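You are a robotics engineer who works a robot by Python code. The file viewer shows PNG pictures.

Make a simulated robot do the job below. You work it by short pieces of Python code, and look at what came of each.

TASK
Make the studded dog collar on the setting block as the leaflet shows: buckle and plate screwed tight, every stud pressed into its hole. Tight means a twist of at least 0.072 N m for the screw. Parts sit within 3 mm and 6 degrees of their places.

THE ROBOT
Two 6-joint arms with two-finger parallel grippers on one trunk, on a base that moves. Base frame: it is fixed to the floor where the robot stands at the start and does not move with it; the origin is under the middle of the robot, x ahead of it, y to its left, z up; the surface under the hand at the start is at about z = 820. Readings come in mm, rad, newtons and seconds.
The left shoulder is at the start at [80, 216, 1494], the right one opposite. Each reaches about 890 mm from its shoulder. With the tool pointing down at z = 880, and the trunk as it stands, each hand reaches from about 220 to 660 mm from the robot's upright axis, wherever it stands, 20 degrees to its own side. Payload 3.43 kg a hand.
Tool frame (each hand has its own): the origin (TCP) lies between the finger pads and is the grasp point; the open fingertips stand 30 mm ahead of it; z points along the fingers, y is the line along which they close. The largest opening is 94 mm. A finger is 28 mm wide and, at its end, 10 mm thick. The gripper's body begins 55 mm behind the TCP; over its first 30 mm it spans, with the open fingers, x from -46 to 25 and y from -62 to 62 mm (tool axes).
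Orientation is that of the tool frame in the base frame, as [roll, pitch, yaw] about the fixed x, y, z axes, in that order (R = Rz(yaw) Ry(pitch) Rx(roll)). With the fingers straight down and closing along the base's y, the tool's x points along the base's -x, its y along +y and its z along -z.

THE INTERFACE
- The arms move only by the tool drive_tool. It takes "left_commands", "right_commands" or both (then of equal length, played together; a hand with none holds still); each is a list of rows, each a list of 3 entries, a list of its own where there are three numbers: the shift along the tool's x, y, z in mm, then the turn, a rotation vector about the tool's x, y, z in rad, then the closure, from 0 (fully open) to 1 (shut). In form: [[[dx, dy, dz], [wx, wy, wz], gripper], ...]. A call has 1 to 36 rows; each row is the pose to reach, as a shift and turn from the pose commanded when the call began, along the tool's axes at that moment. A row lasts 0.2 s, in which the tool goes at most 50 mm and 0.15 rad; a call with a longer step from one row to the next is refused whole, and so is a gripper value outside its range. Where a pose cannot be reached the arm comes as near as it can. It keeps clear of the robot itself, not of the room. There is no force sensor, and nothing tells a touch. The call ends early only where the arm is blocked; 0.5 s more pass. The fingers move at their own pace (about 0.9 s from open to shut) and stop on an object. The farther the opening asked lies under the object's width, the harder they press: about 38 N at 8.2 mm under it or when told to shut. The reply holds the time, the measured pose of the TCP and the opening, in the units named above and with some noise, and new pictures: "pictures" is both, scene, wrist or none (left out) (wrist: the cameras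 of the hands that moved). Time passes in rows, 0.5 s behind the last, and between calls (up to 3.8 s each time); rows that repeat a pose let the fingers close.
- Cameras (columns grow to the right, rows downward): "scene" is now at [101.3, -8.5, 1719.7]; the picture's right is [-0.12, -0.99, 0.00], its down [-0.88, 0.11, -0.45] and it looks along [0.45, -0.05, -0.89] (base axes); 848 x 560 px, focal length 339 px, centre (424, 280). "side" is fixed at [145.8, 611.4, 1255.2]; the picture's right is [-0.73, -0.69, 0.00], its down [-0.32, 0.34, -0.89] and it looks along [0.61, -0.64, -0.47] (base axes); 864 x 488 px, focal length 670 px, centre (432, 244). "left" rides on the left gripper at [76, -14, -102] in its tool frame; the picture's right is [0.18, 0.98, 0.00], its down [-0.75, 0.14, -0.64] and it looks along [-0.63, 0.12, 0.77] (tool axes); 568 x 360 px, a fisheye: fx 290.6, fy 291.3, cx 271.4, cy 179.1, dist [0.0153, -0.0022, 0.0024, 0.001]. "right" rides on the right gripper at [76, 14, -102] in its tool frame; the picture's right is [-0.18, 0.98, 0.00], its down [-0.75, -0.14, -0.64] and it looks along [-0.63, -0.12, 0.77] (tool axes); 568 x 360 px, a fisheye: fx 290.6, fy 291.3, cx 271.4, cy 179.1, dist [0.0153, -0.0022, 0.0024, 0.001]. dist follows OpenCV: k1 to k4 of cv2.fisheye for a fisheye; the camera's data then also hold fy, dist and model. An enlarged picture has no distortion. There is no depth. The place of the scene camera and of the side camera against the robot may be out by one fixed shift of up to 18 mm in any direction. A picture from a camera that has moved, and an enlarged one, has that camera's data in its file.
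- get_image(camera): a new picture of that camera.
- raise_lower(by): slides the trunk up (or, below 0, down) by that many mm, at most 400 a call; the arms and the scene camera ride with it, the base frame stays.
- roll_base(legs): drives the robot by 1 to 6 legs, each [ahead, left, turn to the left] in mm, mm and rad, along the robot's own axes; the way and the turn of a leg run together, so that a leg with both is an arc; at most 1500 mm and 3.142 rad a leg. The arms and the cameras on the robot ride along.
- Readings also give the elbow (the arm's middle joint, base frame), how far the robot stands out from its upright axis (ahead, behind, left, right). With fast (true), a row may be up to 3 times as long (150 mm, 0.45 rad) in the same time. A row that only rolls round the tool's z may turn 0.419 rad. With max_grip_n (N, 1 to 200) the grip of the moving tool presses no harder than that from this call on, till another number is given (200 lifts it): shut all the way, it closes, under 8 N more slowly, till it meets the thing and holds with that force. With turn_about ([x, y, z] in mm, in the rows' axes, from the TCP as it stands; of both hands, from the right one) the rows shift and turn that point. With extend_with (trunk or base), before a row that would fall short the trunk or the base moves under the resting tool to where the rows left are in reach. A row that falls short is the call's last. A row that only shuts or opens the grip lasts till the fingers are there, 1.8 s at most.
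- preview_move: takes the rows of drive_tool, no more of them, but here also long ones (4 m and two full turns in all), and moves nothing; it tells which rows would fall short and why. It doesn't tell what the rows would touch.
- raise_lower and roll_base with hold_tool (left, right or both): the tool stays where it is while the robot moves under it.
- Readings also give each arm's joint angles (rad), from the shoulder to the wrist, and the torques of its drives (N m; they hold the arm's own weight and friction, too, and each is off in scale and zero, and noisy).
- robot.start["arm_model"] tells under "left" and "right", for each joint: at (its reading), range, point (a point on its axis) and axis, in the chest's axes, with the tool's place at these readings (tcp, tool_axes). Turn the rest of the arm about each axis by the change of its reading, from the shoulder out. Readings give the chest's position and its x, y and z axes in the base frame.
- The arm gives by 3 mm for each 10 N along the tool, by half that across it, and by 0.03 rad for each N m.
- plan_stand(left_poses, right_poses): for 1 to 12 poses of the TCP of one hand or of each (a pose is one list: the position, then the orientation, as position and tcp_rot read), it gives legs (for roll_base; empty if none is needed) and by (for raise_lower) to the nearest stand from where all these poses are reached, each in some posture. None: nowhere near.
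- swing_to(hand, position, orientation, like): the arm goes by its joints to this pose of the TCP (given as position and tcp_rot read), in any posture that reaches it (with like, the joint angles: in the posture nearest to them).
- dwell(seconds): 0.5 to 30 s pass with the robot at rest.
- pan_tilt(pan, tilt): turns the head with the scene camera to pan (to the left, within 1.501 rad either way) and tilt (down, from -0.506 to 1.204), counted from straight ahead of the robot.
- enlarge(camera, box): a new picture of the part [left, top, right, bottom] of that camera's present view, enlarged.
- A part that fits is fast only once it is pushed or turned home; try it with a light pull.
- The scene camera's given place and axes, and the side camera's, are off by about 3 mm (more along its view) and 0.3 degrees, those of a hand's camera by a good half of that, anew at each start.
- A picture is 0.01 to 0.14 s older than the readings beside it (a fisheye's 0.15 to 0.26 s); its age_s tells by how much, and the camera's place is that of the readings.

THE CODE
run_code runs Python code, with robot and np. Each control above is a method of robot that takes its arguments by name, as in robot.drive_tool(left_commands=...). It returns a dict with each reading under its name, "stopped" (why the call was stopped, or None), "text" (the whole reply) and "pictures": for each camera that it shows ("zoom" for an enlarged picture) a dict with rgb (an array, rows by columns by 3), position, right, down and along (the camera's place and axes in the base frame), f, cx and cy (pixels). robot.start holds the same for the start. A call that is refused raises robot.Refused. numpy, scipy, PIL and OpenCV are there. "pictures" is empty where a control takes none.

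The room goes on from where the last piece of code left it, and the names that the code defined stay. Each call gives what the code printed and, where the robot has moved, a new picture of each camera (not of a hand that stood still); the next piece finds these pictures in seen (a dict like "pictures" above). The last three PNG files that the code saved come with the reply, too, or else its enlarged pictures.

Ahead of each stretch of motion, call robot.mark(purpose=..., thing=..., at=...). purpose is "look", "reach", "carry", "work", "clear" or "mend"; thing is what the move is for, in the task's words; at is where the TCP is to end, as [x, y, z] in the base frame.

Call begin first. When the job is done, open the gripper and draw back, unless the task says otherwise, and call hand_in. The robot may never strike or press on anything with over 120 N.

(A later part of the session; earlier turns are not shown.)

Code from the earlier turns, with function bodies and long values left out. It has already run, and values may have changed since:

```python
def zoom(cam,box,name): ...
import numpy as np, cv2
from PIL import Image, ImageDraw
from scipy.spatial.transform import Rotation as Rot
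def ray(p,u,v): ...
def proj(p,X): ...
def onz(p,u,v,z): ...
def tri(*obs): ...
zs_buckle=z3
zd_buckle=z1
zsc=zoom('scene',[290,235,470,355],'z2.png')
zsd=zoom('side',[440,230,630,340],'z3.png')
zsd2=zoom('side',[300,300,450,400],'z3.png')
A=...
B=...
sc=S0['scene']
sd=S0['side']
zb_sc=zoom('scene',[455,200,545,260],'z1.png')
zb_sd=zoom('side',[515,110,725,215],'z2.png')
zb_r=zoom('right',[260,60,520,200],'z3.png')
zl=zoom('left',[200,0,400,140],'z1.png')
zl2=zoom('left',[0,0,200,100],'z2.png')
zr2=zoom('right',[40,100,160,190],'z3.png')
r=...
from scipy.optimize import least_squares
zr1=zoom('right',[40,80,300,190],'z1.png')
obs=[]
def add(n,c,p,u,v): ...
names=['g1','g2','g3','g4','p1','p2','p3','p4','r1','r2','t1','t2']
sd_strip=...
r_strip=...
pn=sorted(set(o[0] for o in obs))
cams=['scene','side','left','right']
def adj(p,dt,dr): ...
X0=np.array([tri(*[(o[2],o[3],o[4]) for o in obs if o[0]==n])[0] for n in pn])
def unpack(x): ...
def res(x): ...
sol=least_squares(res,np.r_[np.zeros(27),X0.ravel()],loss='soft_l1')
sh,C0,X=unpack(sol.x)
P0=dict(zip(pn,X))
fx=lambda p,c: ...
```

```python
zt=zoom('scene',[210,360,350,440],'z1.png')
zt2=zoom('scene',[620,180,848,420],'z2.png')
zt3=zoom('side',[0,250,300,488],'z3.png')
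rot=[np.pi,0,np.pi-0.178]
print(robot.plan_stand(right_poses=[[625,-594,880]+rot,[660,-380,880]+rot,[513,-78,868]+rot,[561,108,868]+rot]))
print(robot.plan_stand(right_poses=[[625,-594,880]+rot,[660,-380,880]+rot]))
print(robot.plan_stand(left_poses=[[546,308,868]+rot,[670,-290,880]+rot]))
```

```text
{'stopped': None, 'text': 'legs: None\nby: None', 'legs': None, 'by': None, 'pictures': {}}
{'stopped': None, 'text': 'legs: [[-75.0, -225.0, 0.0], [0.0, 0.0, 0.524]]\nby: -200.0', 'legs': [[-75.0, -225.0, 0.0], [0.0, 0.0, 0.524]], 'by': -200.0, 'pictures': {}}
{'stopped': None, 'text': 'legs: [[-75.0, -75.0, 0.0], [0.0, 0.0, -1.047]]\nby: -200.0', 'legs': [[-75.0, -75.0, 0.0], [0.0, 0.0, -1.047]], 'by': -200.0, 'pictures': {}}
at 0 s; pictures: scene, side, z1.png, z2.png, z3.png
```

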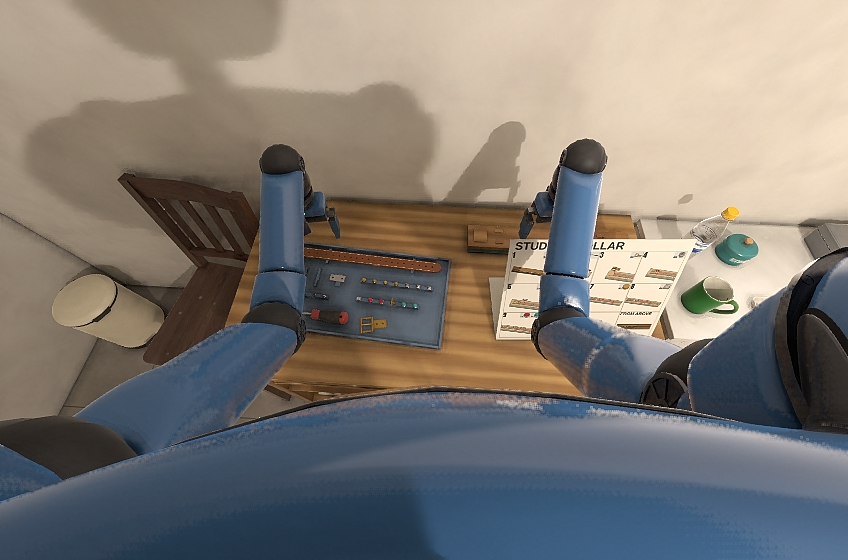

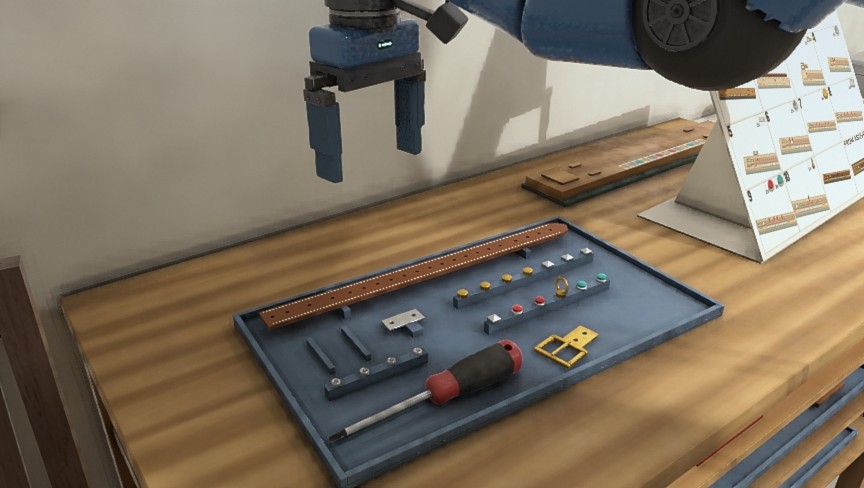

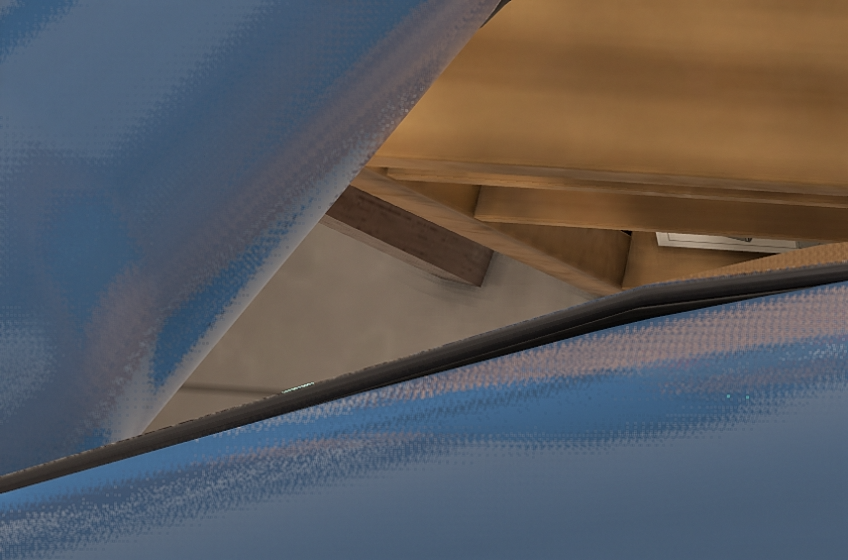

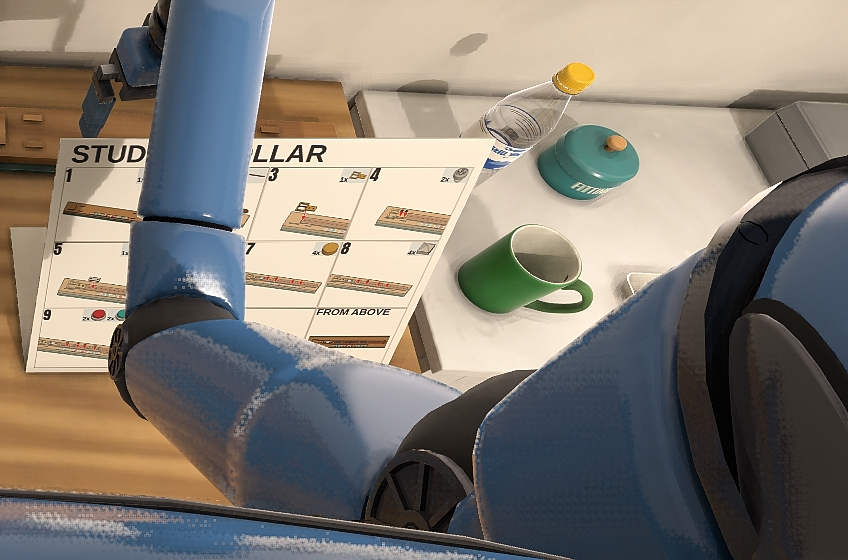

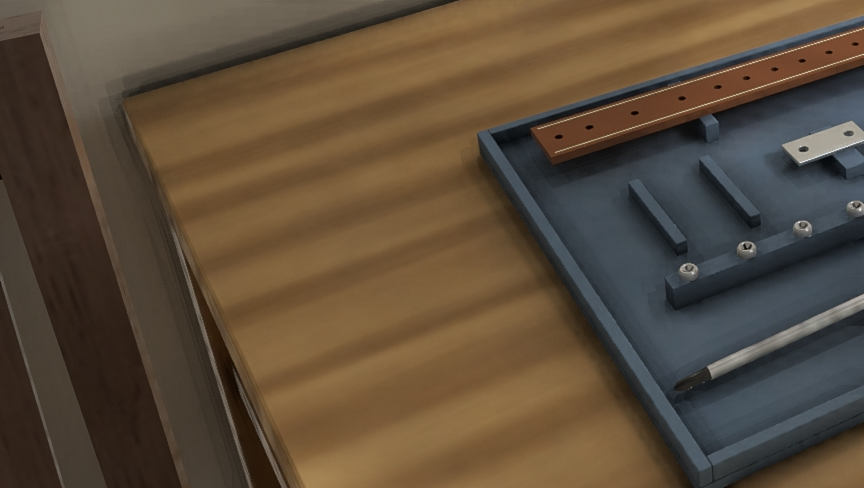

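```python
import time
U=np.array([-0.177,-0.9842,0]); N=np.array([0.9842,-0.177,0])
def sn(p): return np.array([np.dot(p[:2],U[:2]),np.dot(p[:2],N[:2])])
def xy(s,n,z=0): return s*U+n*N+[0,0,z]
t=time.time(); found={}
for s in [100,250,400,550]:
    for n in [760,800,830,860,890]:
        r=robot.plan_stand(right_poses=[list(xy(s,n,950))+rot])
        if r['legs'] is None: print(s,n,None); break
        L=np.array(r['legs']).sum(0) if len(r['legs']) else np.zeros(3)
        sh_=L[:2]+Rot.from_euler('z',L[2]).apply([80,-216,0])[:2]
        print(s,n,L,r['by'],'base sn',sn(L),'shoulder sn',sn(sh_),round(time.time()-t,1))
```

```text
100 760 [ 0.   75.    0.26] -200.0 base sn [-73.81 -13.27] shoulder sn [ 87.54 151.1 ] 0.5
100 800 None
250 760 [0. 0. 0.] -300.0 base sn [0. 0.] shoulder sn [198.43 116.97] 1.4
250 800 None
400 760 [  0. -75.   0.] -300.0 base sn [73.81 13.27] shoulder sn [272.24 130.24] 2.3
400 800 None
550 760 [ -75.   -375.      0.26] -200.0 base sn [382.35  -7.44] shoulder sn [543.71 156.93] 3.2
550 800 None
at 0 s; pictures: scene, side
```

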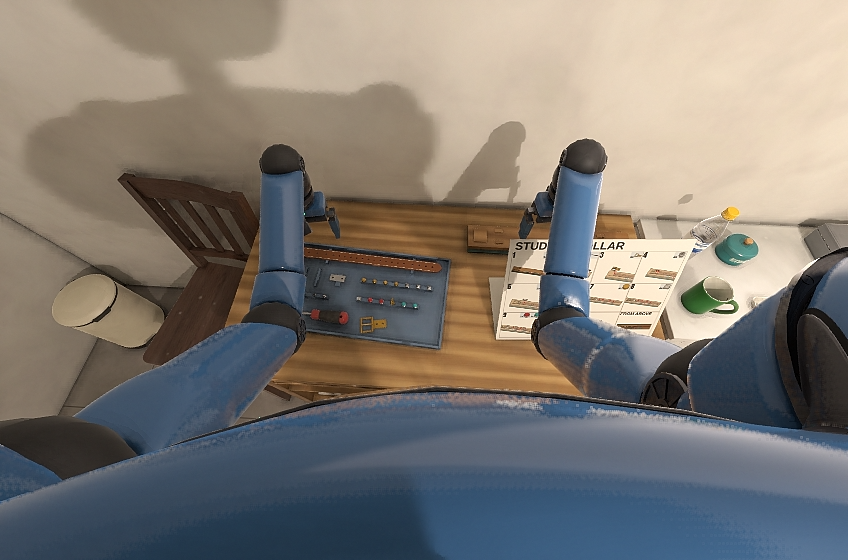

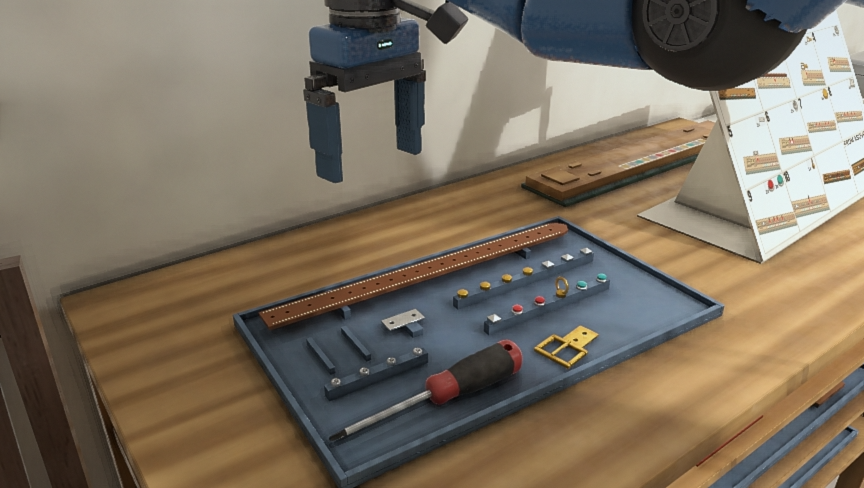

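```python
t=time.time(); best={}
def probe(**kw):
    r=robot.plan_stand(**kw)
    if r['legs'] is None: return None
    L=np.array(r['legs']).sum(0) if len(r['legs']) else np.zeros(3)
    h=round(np.degrees(L[2])); b=sn(L)
    best.setdefault(h,set()).add((round(b[1]),round(b[0])))
    return L
for s in range(-100,700,60):
    for n in [770,782,794,806,818]:
        if probe(right_poses=[list(xy(s,n,950))+rot]) is None: break
    if time.time()-t>50: break
for h in sorted(best): print(h,sorted(best[h])[::-1][:5])
print(time.time()-t)
```

```text
0 [(13, 74)]
15 [(-7, 382), (-13, -74)]
30 [(-34, 235)]
90 [(0, 0)]
17.50471258163452
at 0 s; pictures: scene, side
```

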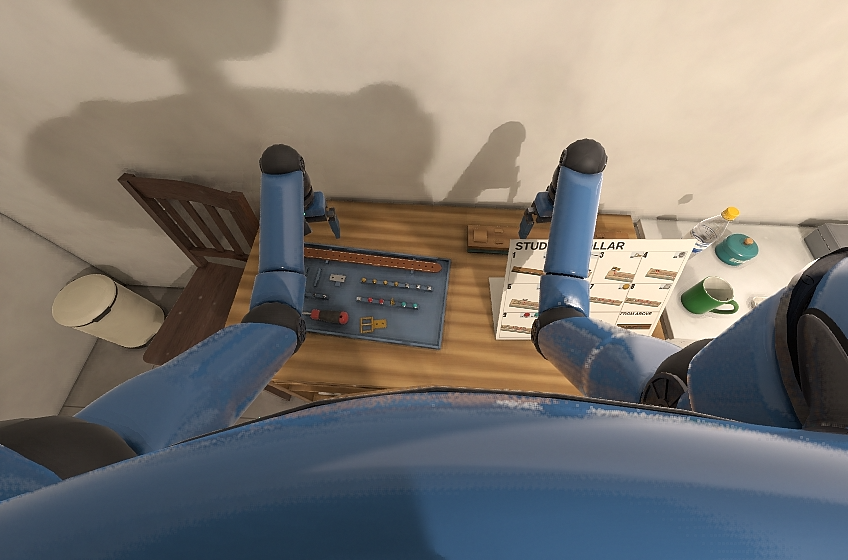

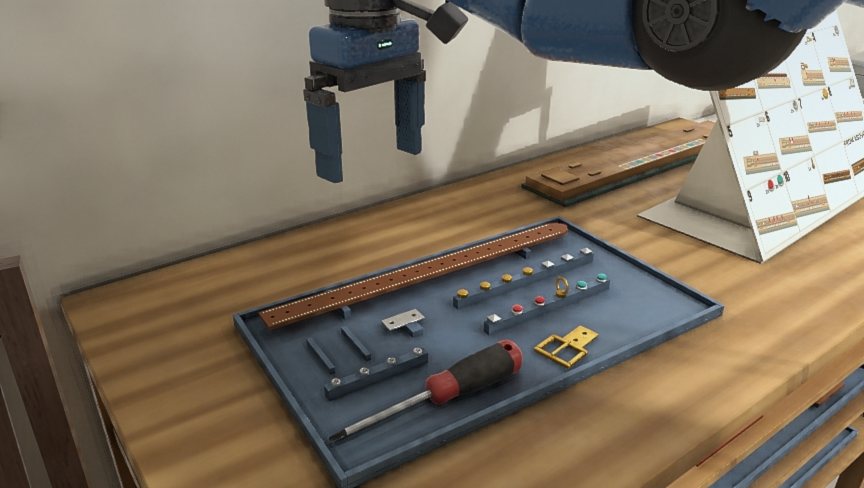

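```python
def test_stand(x,y,hd):
    h=np.radians(hd); R=Rot.from_euler('z',h)
    def poses(side):
        out=[]
        for a in (-25*side,30*side,85*side):
            a=np.radians(a); p=R.apply(np.array([80,216*side,0])+600*np.array([np.cos(a),np.sin(a),0]))+[x,y,1000]
            out.append(list(p)+[np.pi,0,np.pi+h+a])
        return out
    r=robot.plan_stand(left_poses=poses(1),right_poses=poses(-1))
    if r['legs'] is None: return None
    L=np.array(r['legs']).sum(0) if len(r['legs']) else np.zeros(3)
    return (round(L[0]),round(L[1]),round(np.degrees(L[2])))
t=time.time()
for hd in (15,30,45,60,75,90):
    out=[]
    for x,y in [(0,-150),(0,-75),(0,0),(0,75),(0,150),(-75,-300),(-75,-225),(-75,-150),(-75,-75)]:
        r=test_stand(x,y,hd); out.append((round(sn([x,y])[1]), 'OK' if r==(x,y,hd) else r))
    print(hd,out,round(time.time()-t))
```

```text
15 [(27, None), (13, None), (0, None), (-13, 'OK'), (-27, 'OK'), (-21, 'OK'), (-34, 'OK'), (-47, 'OK'), (-61, 'OK')] 2
30 [(27, None), (13, None), (0, None), (-13, None), (-27, None), (-21, None), (-34, 'OK'), (-47, 'OK'), (-61, 'OK')] 5
45 [(27, None), (13, None), (0, None), (-13, None), (-27, None), (-21, None), (-34, None), (-47, None), (-61, None)] 7
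60 [(27, None), (13, None), (0, None), (-13, None), (-27, None), (-21, None), (-34, None), (-47, 'OK'), (-61, 'OK')] 10
75 [(27, None), (13, None), (0, None), (-13, None), (-27, None), (-21, None), (-34, None), (-47, None), (-61, None)] 12
90 [(27, None), (13, (0, 0, 90)), (0, (0, 75, 90)), (-13, (0, 150, 90)), (-27, (0, 225, 90)), (-21, (-75, -225, 90)), (-34, (-75, -150, 90)), (-47, (-75, -75, 90)), (-61, (-75, 0, 90))] 15
at 0 s; pictures: scene, side
```

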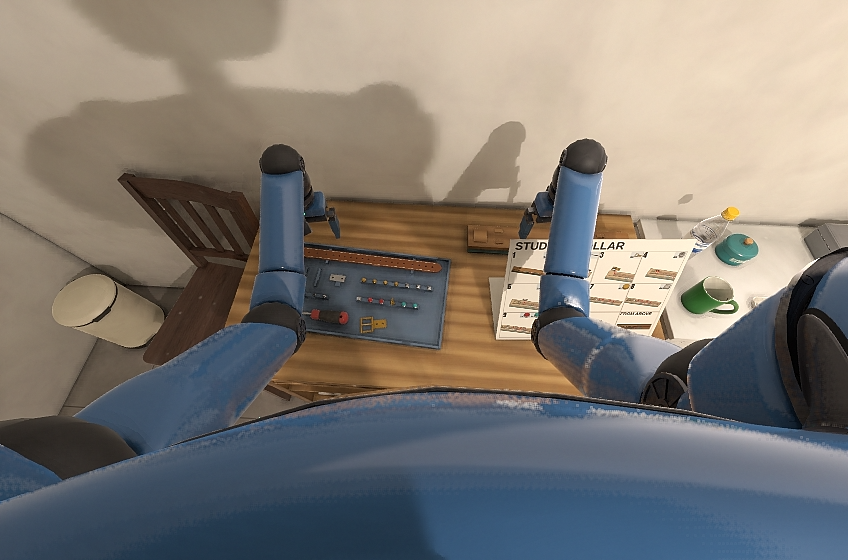

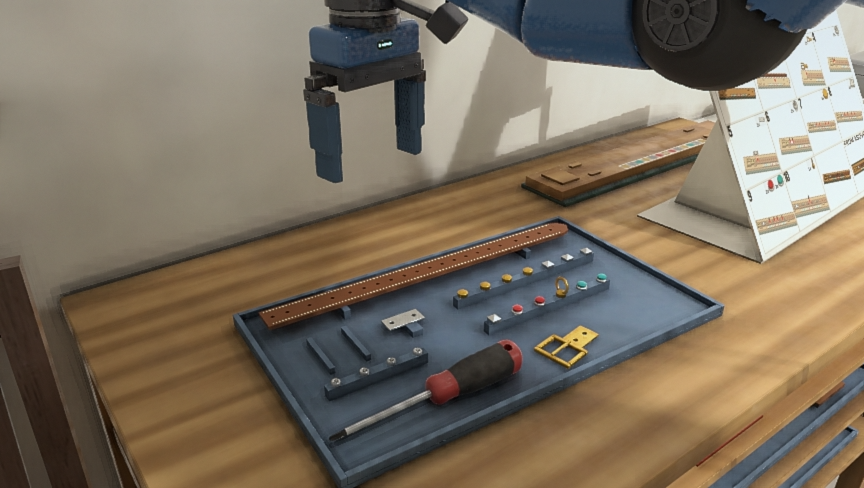

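```python
t=time.time()
for hd in (0,-15,-30):
    out=[]
    for x,y in [(0,-75),(0,-150),(0,-225),(0,-300),(0,-375),(75,225),(75,150),(75,75),(75,0),(75,-75),(75,-150)]:
        r=test_stand(x,y,hd); out.append(((x,y),round(sn([x,y])[1]), 'OK' if r==(x,y,hd) else r))
    print(hd,out,round(time.time()-t))
```

```text
0 [((0, -75), 13, 'OK'), ((0, -150), 27, None), ((0, -225), 40, None), ((0, -300), 53, None), ((0, -375), 66, None), ((75, 225), 34, None), ((75, 150), 47, None), ((75, 75), 61, None), ((75, 0), 74, None), ((75, -75), 87, None), ((75, -150), 100, None)] 3
-15 [((0, -75), 13, 'OK'), ((0, -150), 27, None), ((0, -225), 40, None), ((0, -300), 53, None), ((0, -375), 66, None), ((75, 225), 34, None), ((75, 150), 47, None), ((75, 75), 61, None), ((75, 0), 74, None), ((75, -75), 87, None), ((75, -150), 100, None)] 6
-30 [((0, -75), 13, None), ((0, -150), 27, None), ((0, -225), 40, None), ((0, -300), 53, None), ((0, -375), 66, None), ((75, 225), 34, None), ((75, 150), 47, None), ((75, 75), 61, None), ((75, 0), 74, None), ((75, -75), 87, None), ((75, -150), 100, None)] 10
at 0 s; pictures: scene, side
```

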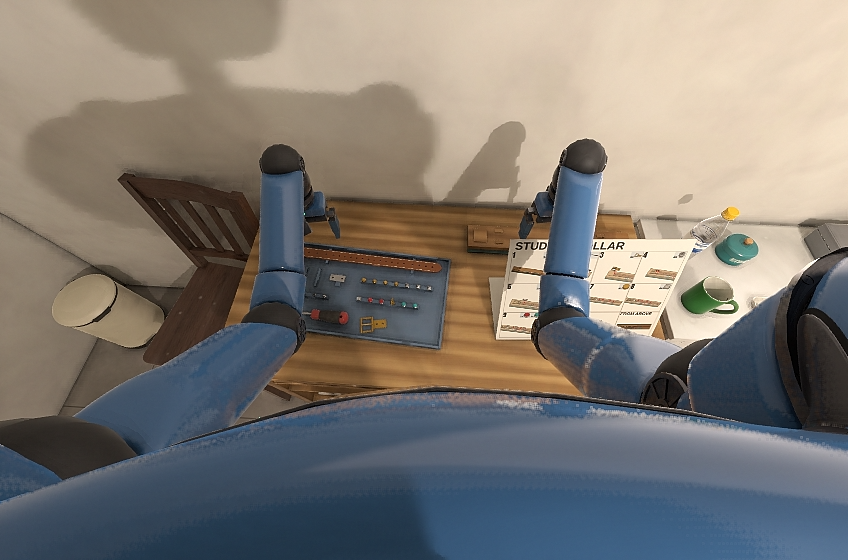

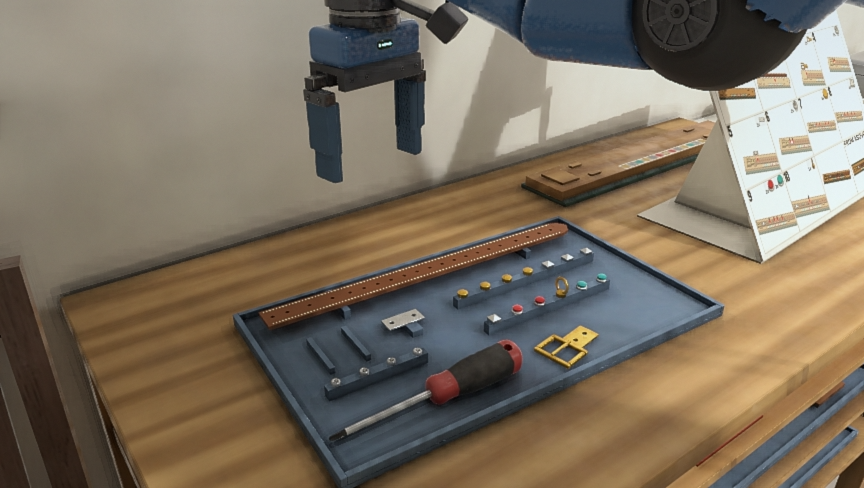

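```python
AM=robot.start['arm_model']
def fk(hand,q,chest_p,chest_R):
    m=AM[hand]; R=np.eye(3); t=np.zeros(3); pts=[];axs=[]
    for i in range(7):
        p=np.array(m['point'][i]); a=np.array(m['axis'][i])
        pts.append(chest_p+chest_R@(R@p+t)); axs.append(chest_R@R@a)
        if np.linalg.norm(a)<.5: continue
        Ri=Rot.from_rotvec(a/np.linalg.norm(a)*(q[i]-m['at'][i])).as_matrix()
        t=R@(p-Ri@p)+t; R=R@Ri
    return chest_p+chest_R@(R@np.array(m['tcp'])+t), chest_R@R@np.array(m['tool_axes']).T, np.array(pts),np.array(axs)
st=robot.start
cp=np.array(st['chest position']); cR=np.array(st['chest axes']).T
def draw_sph(d,p,c,r,col='red'):
    uv=proj(p,c); z=np.dot(c-p['position'],p['along']); v=c-p['position']; v/=np.linalg.norm(v)
    a=np.cross(v,[0,0,1.]); a/=np.linalg.norm(a); b=np.cross(v,a)
    pts=[tuple(proj(p,c+r*(a*np.cos(t)+b*np.sin(t)))) for t in np.linspace(0,2*np.pi,40)]
    d.line(pts,fill=col)
for cam,box,name,hand in (('side',[300,0,864,320],'z1.png','left'),('scene',[480,120,680,380],'z2.png','right'),('scene',[210,120,400,380],'z3.png','left')):
    p=fx(robot.enlarge(camera=cam,box=box)['pictures']['zoom'],cam)
    T,R,pts,axs=fk(hand,st[hand+'_joint angles'],cp,cR)
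    im=Image.fromarray(p['rgb']); d=ImageDraw.Draw(im)
    w=pts[5]; a=axs[4]*np.sign(np.dot(axs[4],pts[4]-w))
    for k in (0,50,100,150,200,250): draw_sph(d,p,w+a*k,40)
    draw_sph(d,p,pts[3],65,'yellow'); draw_sph(d,p,T,3,'lime')
    im.save(name)
```

```text
at 0 s; pictures: z1.png, z2.png, z3.png
```

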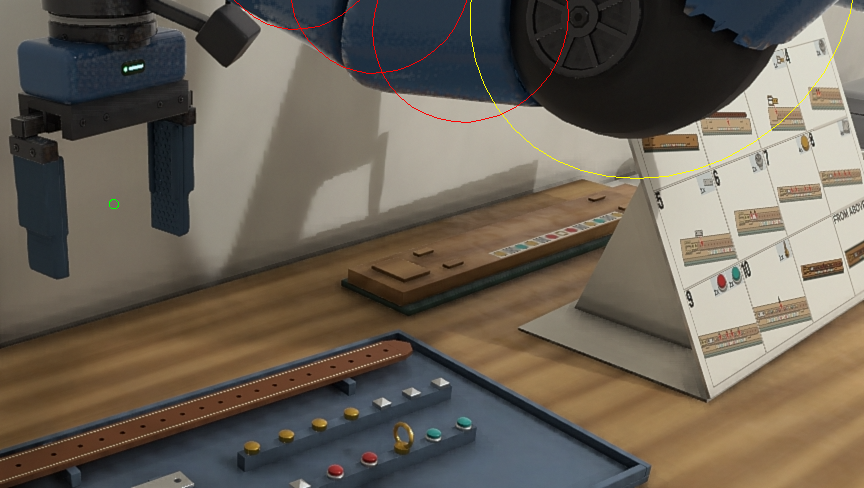

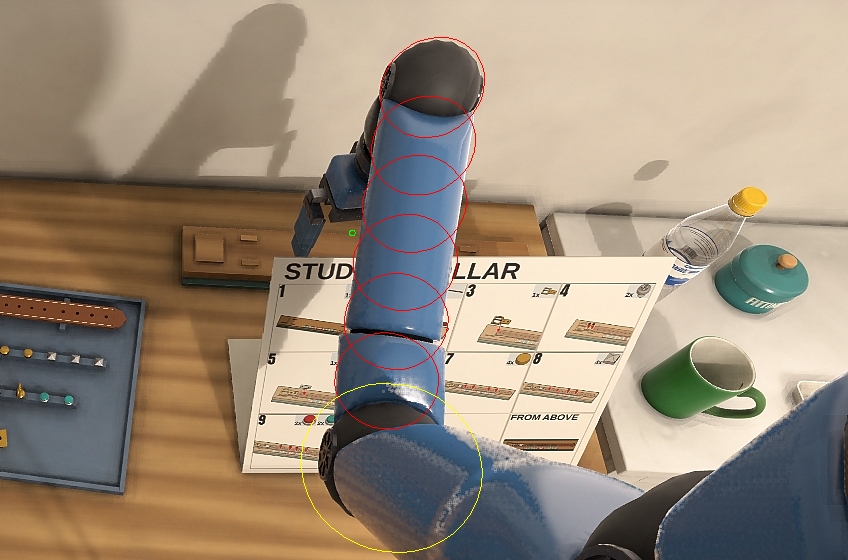

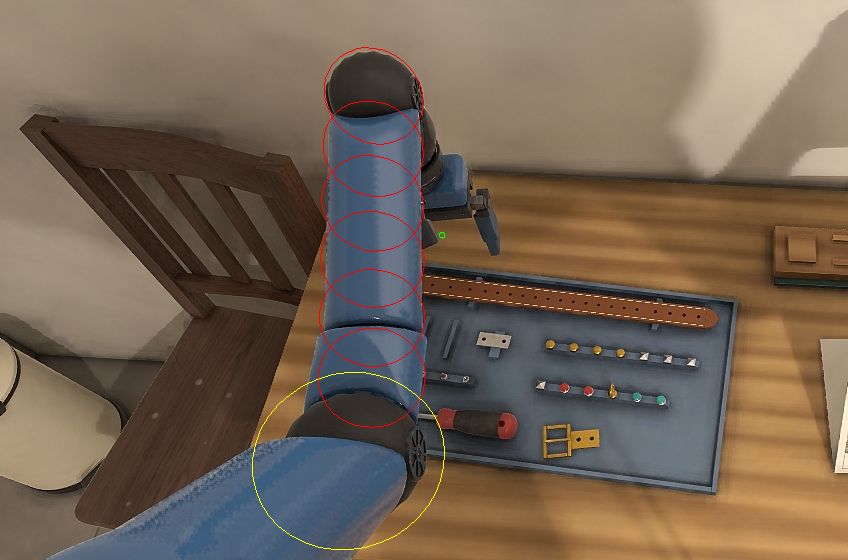

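```python
LTL=np.array([496,-256,1085.]); LTR=np.array([446,-672,1085.]); LBL=np.array([348,-239,825.])
_a=np.linspace(0,1,85)[:,None,None]; _b=np.linspace(0,1,40)[None,:,None]
LEAF=(LTL+_a*(LTR-LTL)+_b*(LBL-LTL)).reshape(-1,3)
from scipy.spatial import cKDTree
LT=cKDTree(LEAF)
def Rdown(yaw): # yaw: heading of tool -x (0 = as at start)
    return Rot.from_euler('xyz',[np.pi,0,np.pi+yaw]).as_matrix()
def chest_of(x,y,hd,z): return np.array([x,y,z],float),Rot.from_euler('z',hd).as_matrix()
def ik(hand,P,R,cp,cR,q0=None):
    m=AM[hand]; idx=[0,1,3,4,5,6]; rg=np.array(m['range'])[idx]
    q0=np.array(m['at'] if q0 is None else q0,float)
    def f(x):
        q=q0.copy(); q[idx]=x; T,Rt,_,_=fk(hand,q,cp,cR)
        return np.r_[T-P,300*Rot.from_matrix(Rt@R.T).as_rotvec()]
    s=least_squares(f,np.clip(q0[idx],rg[:,0]+1e-3,rg[:,1]-1e-3),bounds=(rg[:,0],rg[:,1]),xtol=1e-6,ftol=1e-6)
    q=q0.copy(); q[idx]=s.x
    return q,np.linalg.norm(s.fun)
def clear_q(hand,q,cp,cR):
    T,R,pts,axs=fk(hand,q,cp,cR); w=pts[5]; a=axs[4]*np.sign(np.dot(axs[4],pts[4]-w))
    sp=[(w+a*k,39) for k in range(0,221,10)]+[(w+a*220+(pts[3]-w-a*220)*k,42+10*k) for k in np.linspace(0,1,6)]+[(pts[3]+(pts[1]-pts[3])*k,55) for k in np.linspace(0,1,10)]
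    sp+=[(T+R@np.array(v),r) for v,r in [((0,0,-170),40),((0,0,-130),40),((0,35,-85),40),((0,-35,-85),40),((80,14 if hand=='right' else -14,-105),24),((0,0,-30),25),((0,0,10),25)]]
    d=LT.query(np.array([c for c,r in sp]))[0]-[r for c,r in sp]
    return d.min()
def wrist_d(hand,P,cp,cR):
    shp=cp+cR@np.array(AM[hand]['point'][1]); v=P+[0,0,205]-shp
    return np.hypot(v[0],v[1]),-v[2]
def best_z(hand,P,x,y,hd,dmax=675):
    cp,cR=chest_of(x,y,hd,1494); D,h=wrist_d(hand,P,cp,cR)
    if D>dmax: return None,D
    return min(1509,P[2]+205+np.sqrt(dmax**2-D**2)),D
for hd,bn,bs in [(30,-32,-50),(30,-32,50),(30,-32,150),(60,-42,50),(60,-42,150),(60,-42,250)]:
    b=xy(bs,bn); h=np.radians(hd); print('stand',hd,b[:2])
    for s in (164,236,260,368,476):
        P=xy(s,709,876)
        o=[]
        for dm in (668,678):
            z,D=best_z('right',P,b[0],b[1],h,dm)
            if z is None: continue
            cp,cR=chest_of(b[0],b[1],h,z); cl=[]
            for up in (0,20,50,100):
                q,e=ik('right',P+[0,0,up],Rdown(-.178),cp,cR); cl.append(round(clear_q('right',q,cp,cR)))
            o.append((round(z),cl))
        print('  s',s,'D',round(D),o,q[[0,6]])
```

```text
stand 30 [-22.64  54.87]
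  s 164 D 550 [(1460, [12, 15, 23, 41]), (1477, [28, 27, 33, 51])] [ 0.89 -0.18]
  s 236 D 568 [(1433, [-5, -2, 7, 26]), (1451, [15, 13, 20, 38])] [ 1.01 -0.31]
  s 260 D 576 [(1420, [-9, -5, 4, 22]), (1439, [12, 10, 17, 34])] [ 1.05 -0.35]
  s 368 D 621 [(1327, [-35, -30, -21, -4]), (1353, [-13, -12, -4, 11])] [ 1.21 -0.51]
  s 476 D 680 [] [ 1.21 -0.51]
stand 30 [-40.34 -43.55]
  s 164 D 541 [(1473, [6, 9, 18, 38]), (1490, [24, 22, 29, 47])] [ 0.7 -0. ]
  s 236 D 546 [(1466, [3, 6, 16, 36]), (1483, [22, 20, 27, 46])] [ 0.84 -0.13]
  s 260 D 550 [(1461, [2, 5, 15, 35]), (1478, [20, 19, 26, 45])] [ 0.88 -0.18]
  s 368 D 578 [(1415, [-11, -7, 3, 23]), (1435, [8, 8, 15, 34])] [ 1.06 -0.36]
  s 476 D 625 [(1317, [-36, -34, -22, -4]), (1344, [-16, -15, -6, 11])] [ 1.23 -0.52]
stand 30 [ -58.04 -141.97]
  s 164 D 550 [(1460, [2, 5, 15, 34]), (1477, [21, 19, 26, 44])] [0.52 0.18]
  s 236 D 542 [(1472, [4, 8, 17, 38]), (1489, [22, 21, 28, 48])] [0.65 0.05]
  s 260 D 541 [(1473, [4, 8, 18, 38]), (1490, [22, 21, 28, 48])] [0.7  0.01]
  s 368 D 551 [(1459, [0, 3, 14, 35]), (1476, [17, 17, 25, 45])] [ 0.89 -0.19]
  s 476 D 581 [(1410, [-14, -9, 2, 23]), (1430, [6, 6, 14, 34])] [ 1.08 -0.37]
stand 60 [-50.19 -41.78]
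  s 164 D 534 [(1482, [21, 24, 31, 49]), (1499, [36, 34, 41, 58])] [ 1.44 -0.22]
  s 236 D 554 [(1454, [2, 5, 13, 31]), (1472, [22, 20, 25, 42])] [ 1.57 -0.35]
  s 260 D 563 [(1441, [-1, 1, 10, 27]), (1459, [19, 16, 22, 39])] [ 1.61 -0.39]
  s 368 D 611 [(1350, [-29, -25, -16, 0]), (1374, [-5, -6, 0, 14])] [ 1.78 -0.55]
  s 476 D 674 [(1152, [-42, -40, -39, -21])] [ 1.87 -0.66]
stand 60 [ -67.89 -140.2 ]
  s 164 D 521 [(1499, [14, 17, 25, 45]), (1509, [25, 25, 32, 51])] [ 1.26 -0.03]
  s 236 D 529 [(1490, [11, 13, 22, 42]), (1506, [29, 27, 33, 52])] [ 1.39 -0.17]
  s 260 D 533 [(1484, [9, 12, 21, 40]), (1500, [27, 25, 32, 50])] [ 1.44 -0.21]
  s 368 D 566 [(1436, [-4, -1, 8, 27]), (1455, [15, 14, 21, 38])] [ 1.62 -0.4 ]
  s 476 D 616 [(1340, [-32, -28, -17, -1]), (1365, [-9, -9, -1, 14])] [ 1.79 -0.56]
stand 60 [ -85.59 -238.62]
  s 164 D 528 [(1490, [11, 14, 23, 42]), (1506, [30, 27, 33, 52])] [1.07 0.16]
  s 236 D 521 [(1499, [13, 15, 25, 45]), (1509, [23, 23, 31, 51])] [1.2  0.02]
  s 260 D 521 [(1499, [12, 15, 25, 45]), (1509, [23, 23, 31, 51])] [ 1.25 -0.02]
  s 368 D 535 [(1481, [7, 10, 20, 40]), (1498, [24, 23, 30, 50])] [ 1.45 -0.23]
  s 476 D 569 [(1431, [-7, -3, 7, 27]), (1450, [12, 11, 19, 38])] [ 1.64 -0.41]
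at 0 s; pictures: none, as the robot has not moved
```

```python
for dx in (0,5,10,20,40):
    r=robot.preview_move(left_commands=[[[0,0,162],[0,0,0],0],[[-dx-10,0,162],[0,0,0],0]])
    print(dx,wrist_d('left',np.array([617.5+dx,196.2,880]),cp*0+[0,0,1494],np.eye(3)),r['text'])
```

```text
0 (np.float64(538.253341838209), np.float64(409.20000000000005)) every row is in reach
5 (np.float64(543.2500897376824), np.float64(409.20000000000005)) every row is in reach
10 (np.float64(548.2468969360428), np.float64(409.20000000000005)) every row is in reach
20 (np.float64(558.2406828600008), np.float64(409.20000000000005)) left hand would fall short: row 2 (row 2: the arm is stretched; short by 8.0 mm and 0.0 rad; the last pose is in reach with the trunk moved by -150.0 mm; with extend_with the robot looks for a place from which the rows are in reach)
40 (np.float64(578.2288993123743), np.float64(409.20000000000005)) left hand would fall short: row 2 (row 2: the arm is stretched; short by 28.0 mm and 0.0 rad; the last pose is in reach with the trunk moved by -150.0 mm; with extend_with the robot looks for a place from which the rows are in reach)
at 0 s; pictures: scene, side
```

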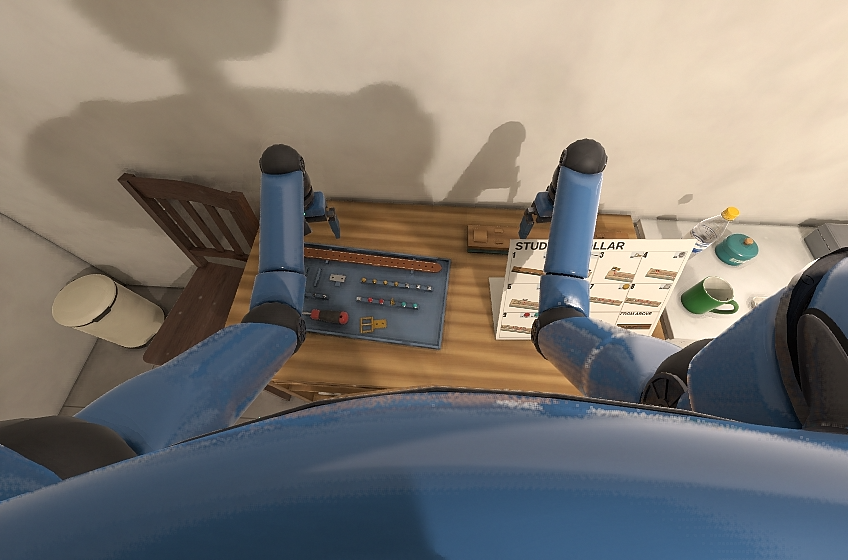

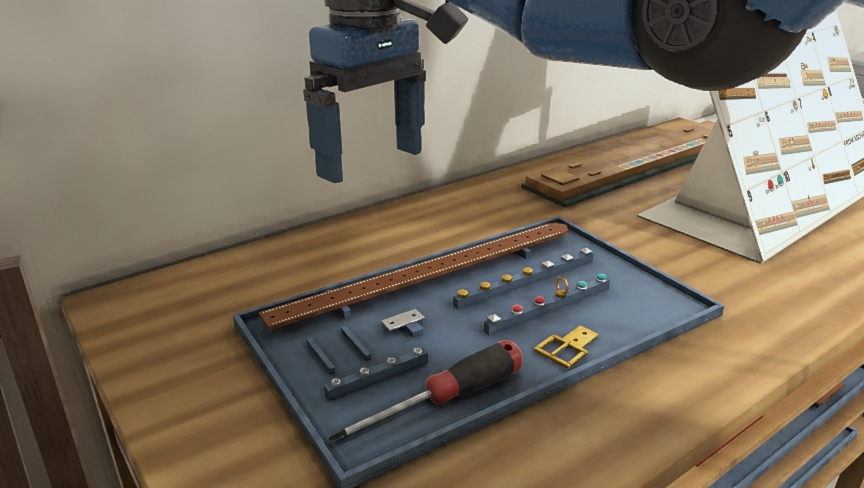

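```python
zd_sc=zoom('scene',[295,295,365,341],'z1.png')
zd_sd=zoom('side',[410,325,540,415],'z2.png')
zd_sd2=zoom('side',[315,390,445,463],'z3.png')
```

```text
at 0 s; pictures: z1.png, z2.png, z3.png
```

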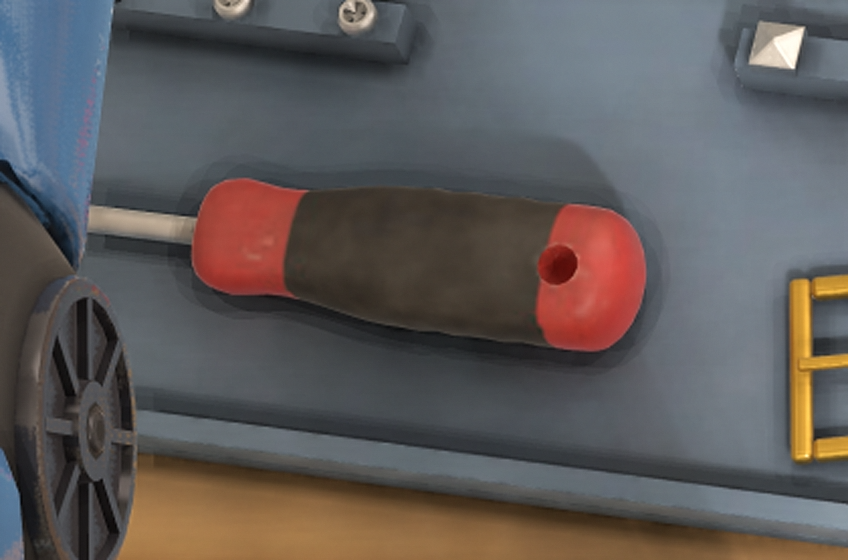

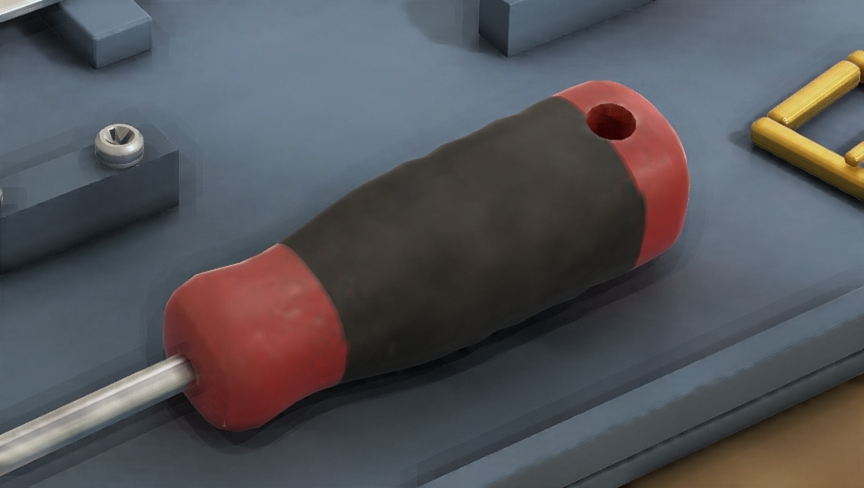

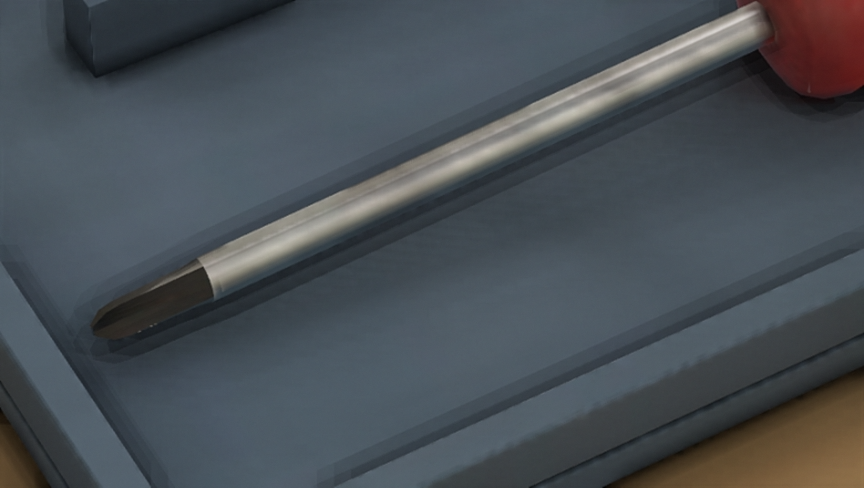

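```python
a=fx(zd_sc,'scene'); b=fx(zd_sd,'side'); c=fx(zd_sd2,'side')
neck,e=tri((a,192,230),(b,186,371)); print('neck',neck,e)
hole,e=tri((a,557,264),(b,611,121)); print('hang hole',hole,e)
# axis: intersection of the two planes through the silhouettes' centre lines
def plane(p,uv1,uv2):
    o,d1=ray(p,*uv1); _,d2=ray(p,*uv2); n=np.cross(d1,d2); return o,n/np.linalg.norm(n)
o1,n1=plane(a,(90,219),(590,278)); o2,n2=plane(c,(207,278),(763,24))
ax=np.cross(n1,n2); ax/=np.linalg.norm(ax); ax*=np.sign(ax[1]); print('axis',ax,np.degrees(np.arctan2(ax[0],ax[1])),np.degrees(np.arcsin(ax[2])))
def on_line(p,u,v,X,dirv):
    o,d=ray(p,u,v); t=np.linalg.lstsq(np.c_[dirv,-d],o-X,rcond=None)[0]; return t[0],np.linalg.norm(X+t[0]*dirv-o-t[1]*d)
print('tip',on_line(c,91,331,neck,ax),'bit start',on_line(c,207,278,neck,ax),'butt',on_line(a,646,283,neck,ax),on_line(b,670,150,neck,ax))
for uv1,uv2 in [((243,179),(232,293)),((305,190),(290,297)),((420,188),(405,329)),((560,203),(545,347)),((600,207),(590,350))]:
    p1=onz(a,*uv1,neck[2]);p2=onz(a,*uv2,neck[2]); print(np.dot((p1+p2)/2-neck,ax).round(1),np.linalg.norm(p1-p2).round(1))
print('rim inner', onz(a,140,412,835),onz(a,840,495,835))
DRV_NECK0=neck; DRV_AX0=ax
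```

```text
neck [472.95 257.56 838.55] [1.01, 1.01]
hang hole [448.44 171.04 856.7 ] [0.04, 0.04]
axis [ 0.25  0.97 -0.05] 14.715862817960257 -2.945886497390342
tip (np.float64(101.91058556490631), np.float64(0.9185005536745626)) bit start (np.float64(85.28183430073382), np.float64(0.9176681907180984)) butt (np.float64(-107.3053990575672), np.float64(0.9977519216656972)) (np.float64(-105.49638438227089), np.float64(0.892825760445924))
-10.0 28.0
-24.1 26.2
-51.1 34.4
-83.8 35.0
-93.5 34.7
rim inner [432.52 269.1  835.  ] [394.87 113.18 835.  ]
at 0 s; pictures: none, as the robot has not moved
```

```python
from scipy.spatial.transform import Slerp
ST=dict(robot.start); LOG=[]
def pose(hand,r=None):
    r=r or ST
    return np.array(r[hand+'_position'],float),Rot.from_euler('xyz',r[hand+'_tcp_rot']).as_matrix()
def upd(r):
    ST.update({k:v for k,v in r.items() if k!='pictures'}); LOG.append({k:v for k,v in r.items() if k not in('pictures','text')})
    if r.get('stopped'): print('STOPPED',r['stopped'],r['text'][-400:])
    return r
CMD={h:pose(h) for h in('left','right')}; GRIP={'left':0.,'right':0.}
def chest(): return np.array(ST['chest position'],float),np.array(ST['chest axes'],float).T
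def make_path(P0,R0,wps,v=42,w=0.13,blend=25,amax=18,vend=None):
    """wps: list of (P,R). Corner-rounded polyline, sampled in rows with gentle start and stop."""
    Ps=[np.array(P0,float)]+[np.array(p,float) for p,_ in wps]; Rs=[R0]
    for _,R in wps: Rs.append(Rs[-1] if R is None else R)
    pts=[];qs=[]
    for i in range(len(Ps)-1):
        dr=Rot.from_matrix(Rs[i].T@Rs[i+1]).as_rotvec()
        L=max(np.linalg.norm(Ps[i+1]-Ps[i]),np.linalg.norm(dr)*v/w,1e-3); n=max(int(L*2),2)
        for t in np.linspace(0,1,n,endpoint=False):
            pts.append(Ps[i]+t*(Ps[i+1]-Ps[i])); qs.append(Rot.from_matrix(Rs[i]@Rot.from_rotvec(dr*t).as_matrix()).as_quat())
    pts.append(Ps[-1]); qs.append(Rot.from_matrix(Rs[-1]).as_quat())
    pts=np.array(pts); qs=np.array(qs)
    for i in range(1,len(qs)):
        if qs[i]@qs[i-1]<0: qs[i]*=-1
    Z=np.c_[pts,qs]; cs=np.r_[np.zeros((1,7)),np.cumsum(Z,0)]; M=len(Z); out=np.empty_like(Z)
    for i in range(M):
        k=min(int(blend*2),i,M-1-i); out[i]=(cs[i+k+1]-cs[i-k])/(2*k+1)
    pts=out[:,:3]; rr=Rot.from_quat(out[:,3:])
    ds=np.maximum(np.linalg.norm(np.diff(pts,axis=0),axis=1),(rr[:-1].inv()*rr[1:]).magnitude()*v/w)+1e-9
    s=np.r_[0,np.cumsum(ds)]; L=s[-1]
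    for n in range(1,200):
        k=np.arange(n); vel=np.minimum(np.minimum(amax*(k+.7),(vend or amax)*(n-k-.3)),v)
        if vel.sum()>=L: break
    sk=np.cumsum(vel)*L/vel.sum(); sk[-1]=L
    Pk=np.array([np.interp(sk,s,pts[:,j]) for j in range(3)]).T
    Rk=Slerp(s,rr)(np.clip(sk,0,L)).as_matrix()
    return list(zip(Pk,Rk))
def to_rows(hand,path,grip=None):
    P0,R0=CMD[hand]; n=len(path)
    g=[GRIP[hand]]*n if grip is None else ([grip]*n if np.isscalar(grip) else list(grip))
    return [[[float(x) for x in R0.T@(P-P0)],[float(x) for x in Rot.from_matrix(R0.T@R).as_rotvec()],float(gi)] for (P,R),gi in zip(path,g)]
def run(hand,path,grip=None,**kw):
    n=len(path); g=[GRIP[hand]]*n if grip is None else ([grip]*n if np.isscalar(grip) else list(grip))
    for i in range(0,n,36):
        rows=to_rows(hand,path[i:i+36],g[i:i+36])
        r=upd(robot.drive_tool(**{hand+'_commands':rows},**kw))
        CMD[hand]=path[i:i+36][-1]; GRIP[hand]=g[i:i+36][-1]
        if r['stopped']: CMD[hand]=pose(hand); break
    return r
def err(hand):
    P,R=pose(hand); return P-CMD[hand][0],Rot.from_matrix(R@CMD[hand][1].T).as_rotvec()*1000
def show(hand):
    e=err(hand); print(hand,'P',pose(hand)[0],'err',e[0],'mrad',e[1],'open',ST[hand+'_opening'],'q',ST[hand+'_joint angles'],'chest z',ST['chest position'][2],'t',ST['time'])
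def go(hand,wps,grip=None,path_kw={},**kw):
    r=run(hand,make_path(*CMD[hand],wps,**path_kw),grip,**kw); show(hand); return r
def gopen(mm): return float(np.clip(1-mm/94,0,1))
yawD=np.arctan2(-DRV_AX0[1],-DRV_AX0[0])+np.pi; print(np.degrees(yawD))
RL=Rdown(yawD); G=DRV_NECK0-16*DRV_AX0; GL=np.array([G[0],G[1],858.])
print(robot.preview_move(left_commands=to_rows('left',make_path(*CMD['left'],[(GL+[0,0,60],RL),(GL,None)])))['text'])
robot.mark(purpose='reach',thing='screwdriver',at=list(GL))
r=go('left',[(GL+[0,0,60],RL)],gopen(50),pictures='wrist')
print(r['text']); PL1=r['pictures']['left']; print({k:v for k,v in PL1.items() if k!='rgb'})
P,R=pose('left'); print(R.T@(PL1['position']-P))
```

```text
75.28413718203974
every row is in reach
left P [468.1 241.9 915.6] err [-0.79 -0.2  -2.4 ] mrad [-2.5   2.3   4.63] open 49.9 q [0.07, 0.091, 0.0, 1.552, 0.003, -1.642, 1.25] chest z 1494.0 t 3.0
time: 3.0
left_position: [468.1, 241.9, 915.6]
left_tcp_rot: [3.14, -0.003, -1.823]
left_opening: 49.9
left_joint angles: [0.07, 0.091, 0.0, 1.552, 0.003, -1.642, 1.25]
left_joint torques: [0.67, 9.96, 0.62, 6.19, 0.15, -0.03, -0.01]
left_elbow: [150.1, 219.1, 1136.9]
right_position: [529.5, -357.2, 1065.8]
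right_tcp_rot: [3.141, 0.0, 3.14]
right_opening: 93.7
right_joint angles: [0.302, 0.375, 0.0, 1.632, 0.0, -2.009, -0.302]
right_joint torques: [0.37, 14.07, 1.79, 7.73, -0.06, -0.13, -0.06]
right_elbow: [241.3, -264.4, 1170.7]
left joints allow a turn about the tool's z of: [4.189, -1.745]
trunk travel left (down, up): [-825.0, 15.0]
robot x, y, heading: [0.1, 0.2, -0.003]
stands out: [579.0, 334.0, 305.0, 418.0]
chest position: [0.4, -0.0, 1494.0]
chest axes: [[1.0, 0.0, -0.0002], [0.0, 1.0, 0.0], [0.0002, 0.0, 1.0]]
head pan, tilt: [-0.119, 1.1]
{'position': array([ 462.7,  164.5, 1019.1]), 'right': array([-1.  ,  0.07,  0.  ]), 'down': array([0.05, 0.77, 0.64]), 'along': array([ 0.04,  0.64, -0.77]), 'f': 290.6, 'cx': 271.4, 'cy': 179.1, 'fy': 291.3, 'dist': array([ 0.02, -0.  ,  0.  ,  0.  ]), 'model': 'fisheye', 'age_s': 0.183}
[  76.61  -13.92 -103.29]
at 3 s; pictures: scene, left, side
```

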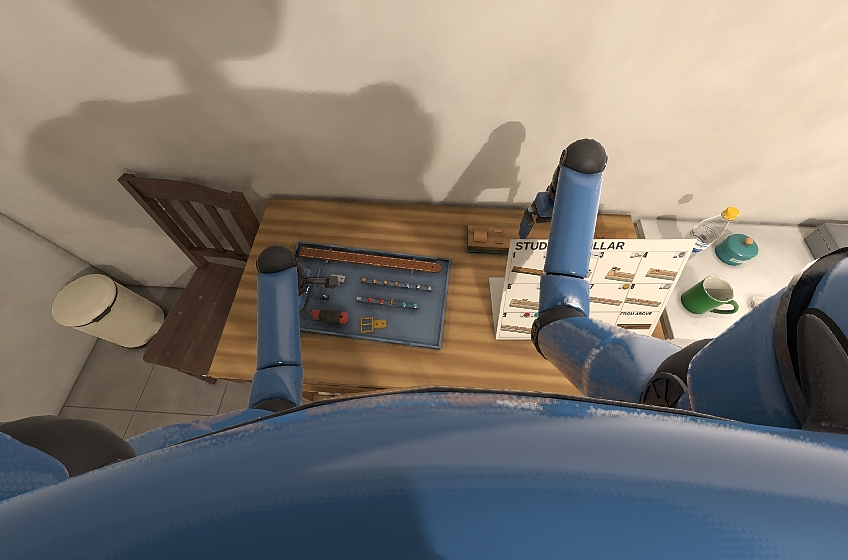

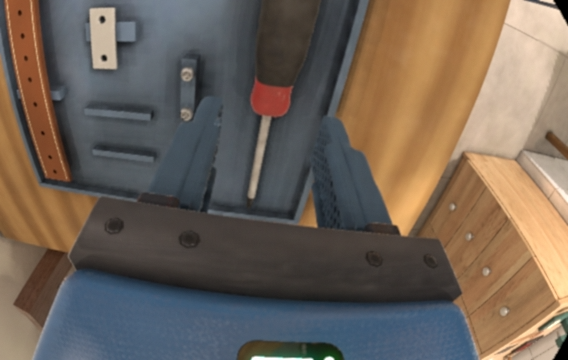

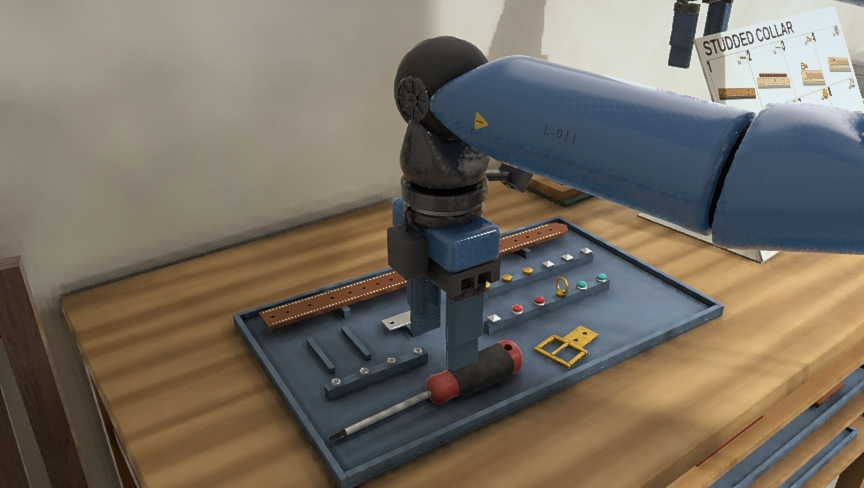

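```python
zL1=zoom('left',[180,10,380,230],'z1.png')
zL2=zoom('left',[10,0,210,190],'z2.png')
zlf=zoom('side',[660,0,850,107],'z3.png')
zlf_sc1=robot.enlarge(camera='scene',box=[480,220,560,273])['pictures']['zoom']
```

```text
at 3 s; pictures: z1.png, z2.png, z3.png
```

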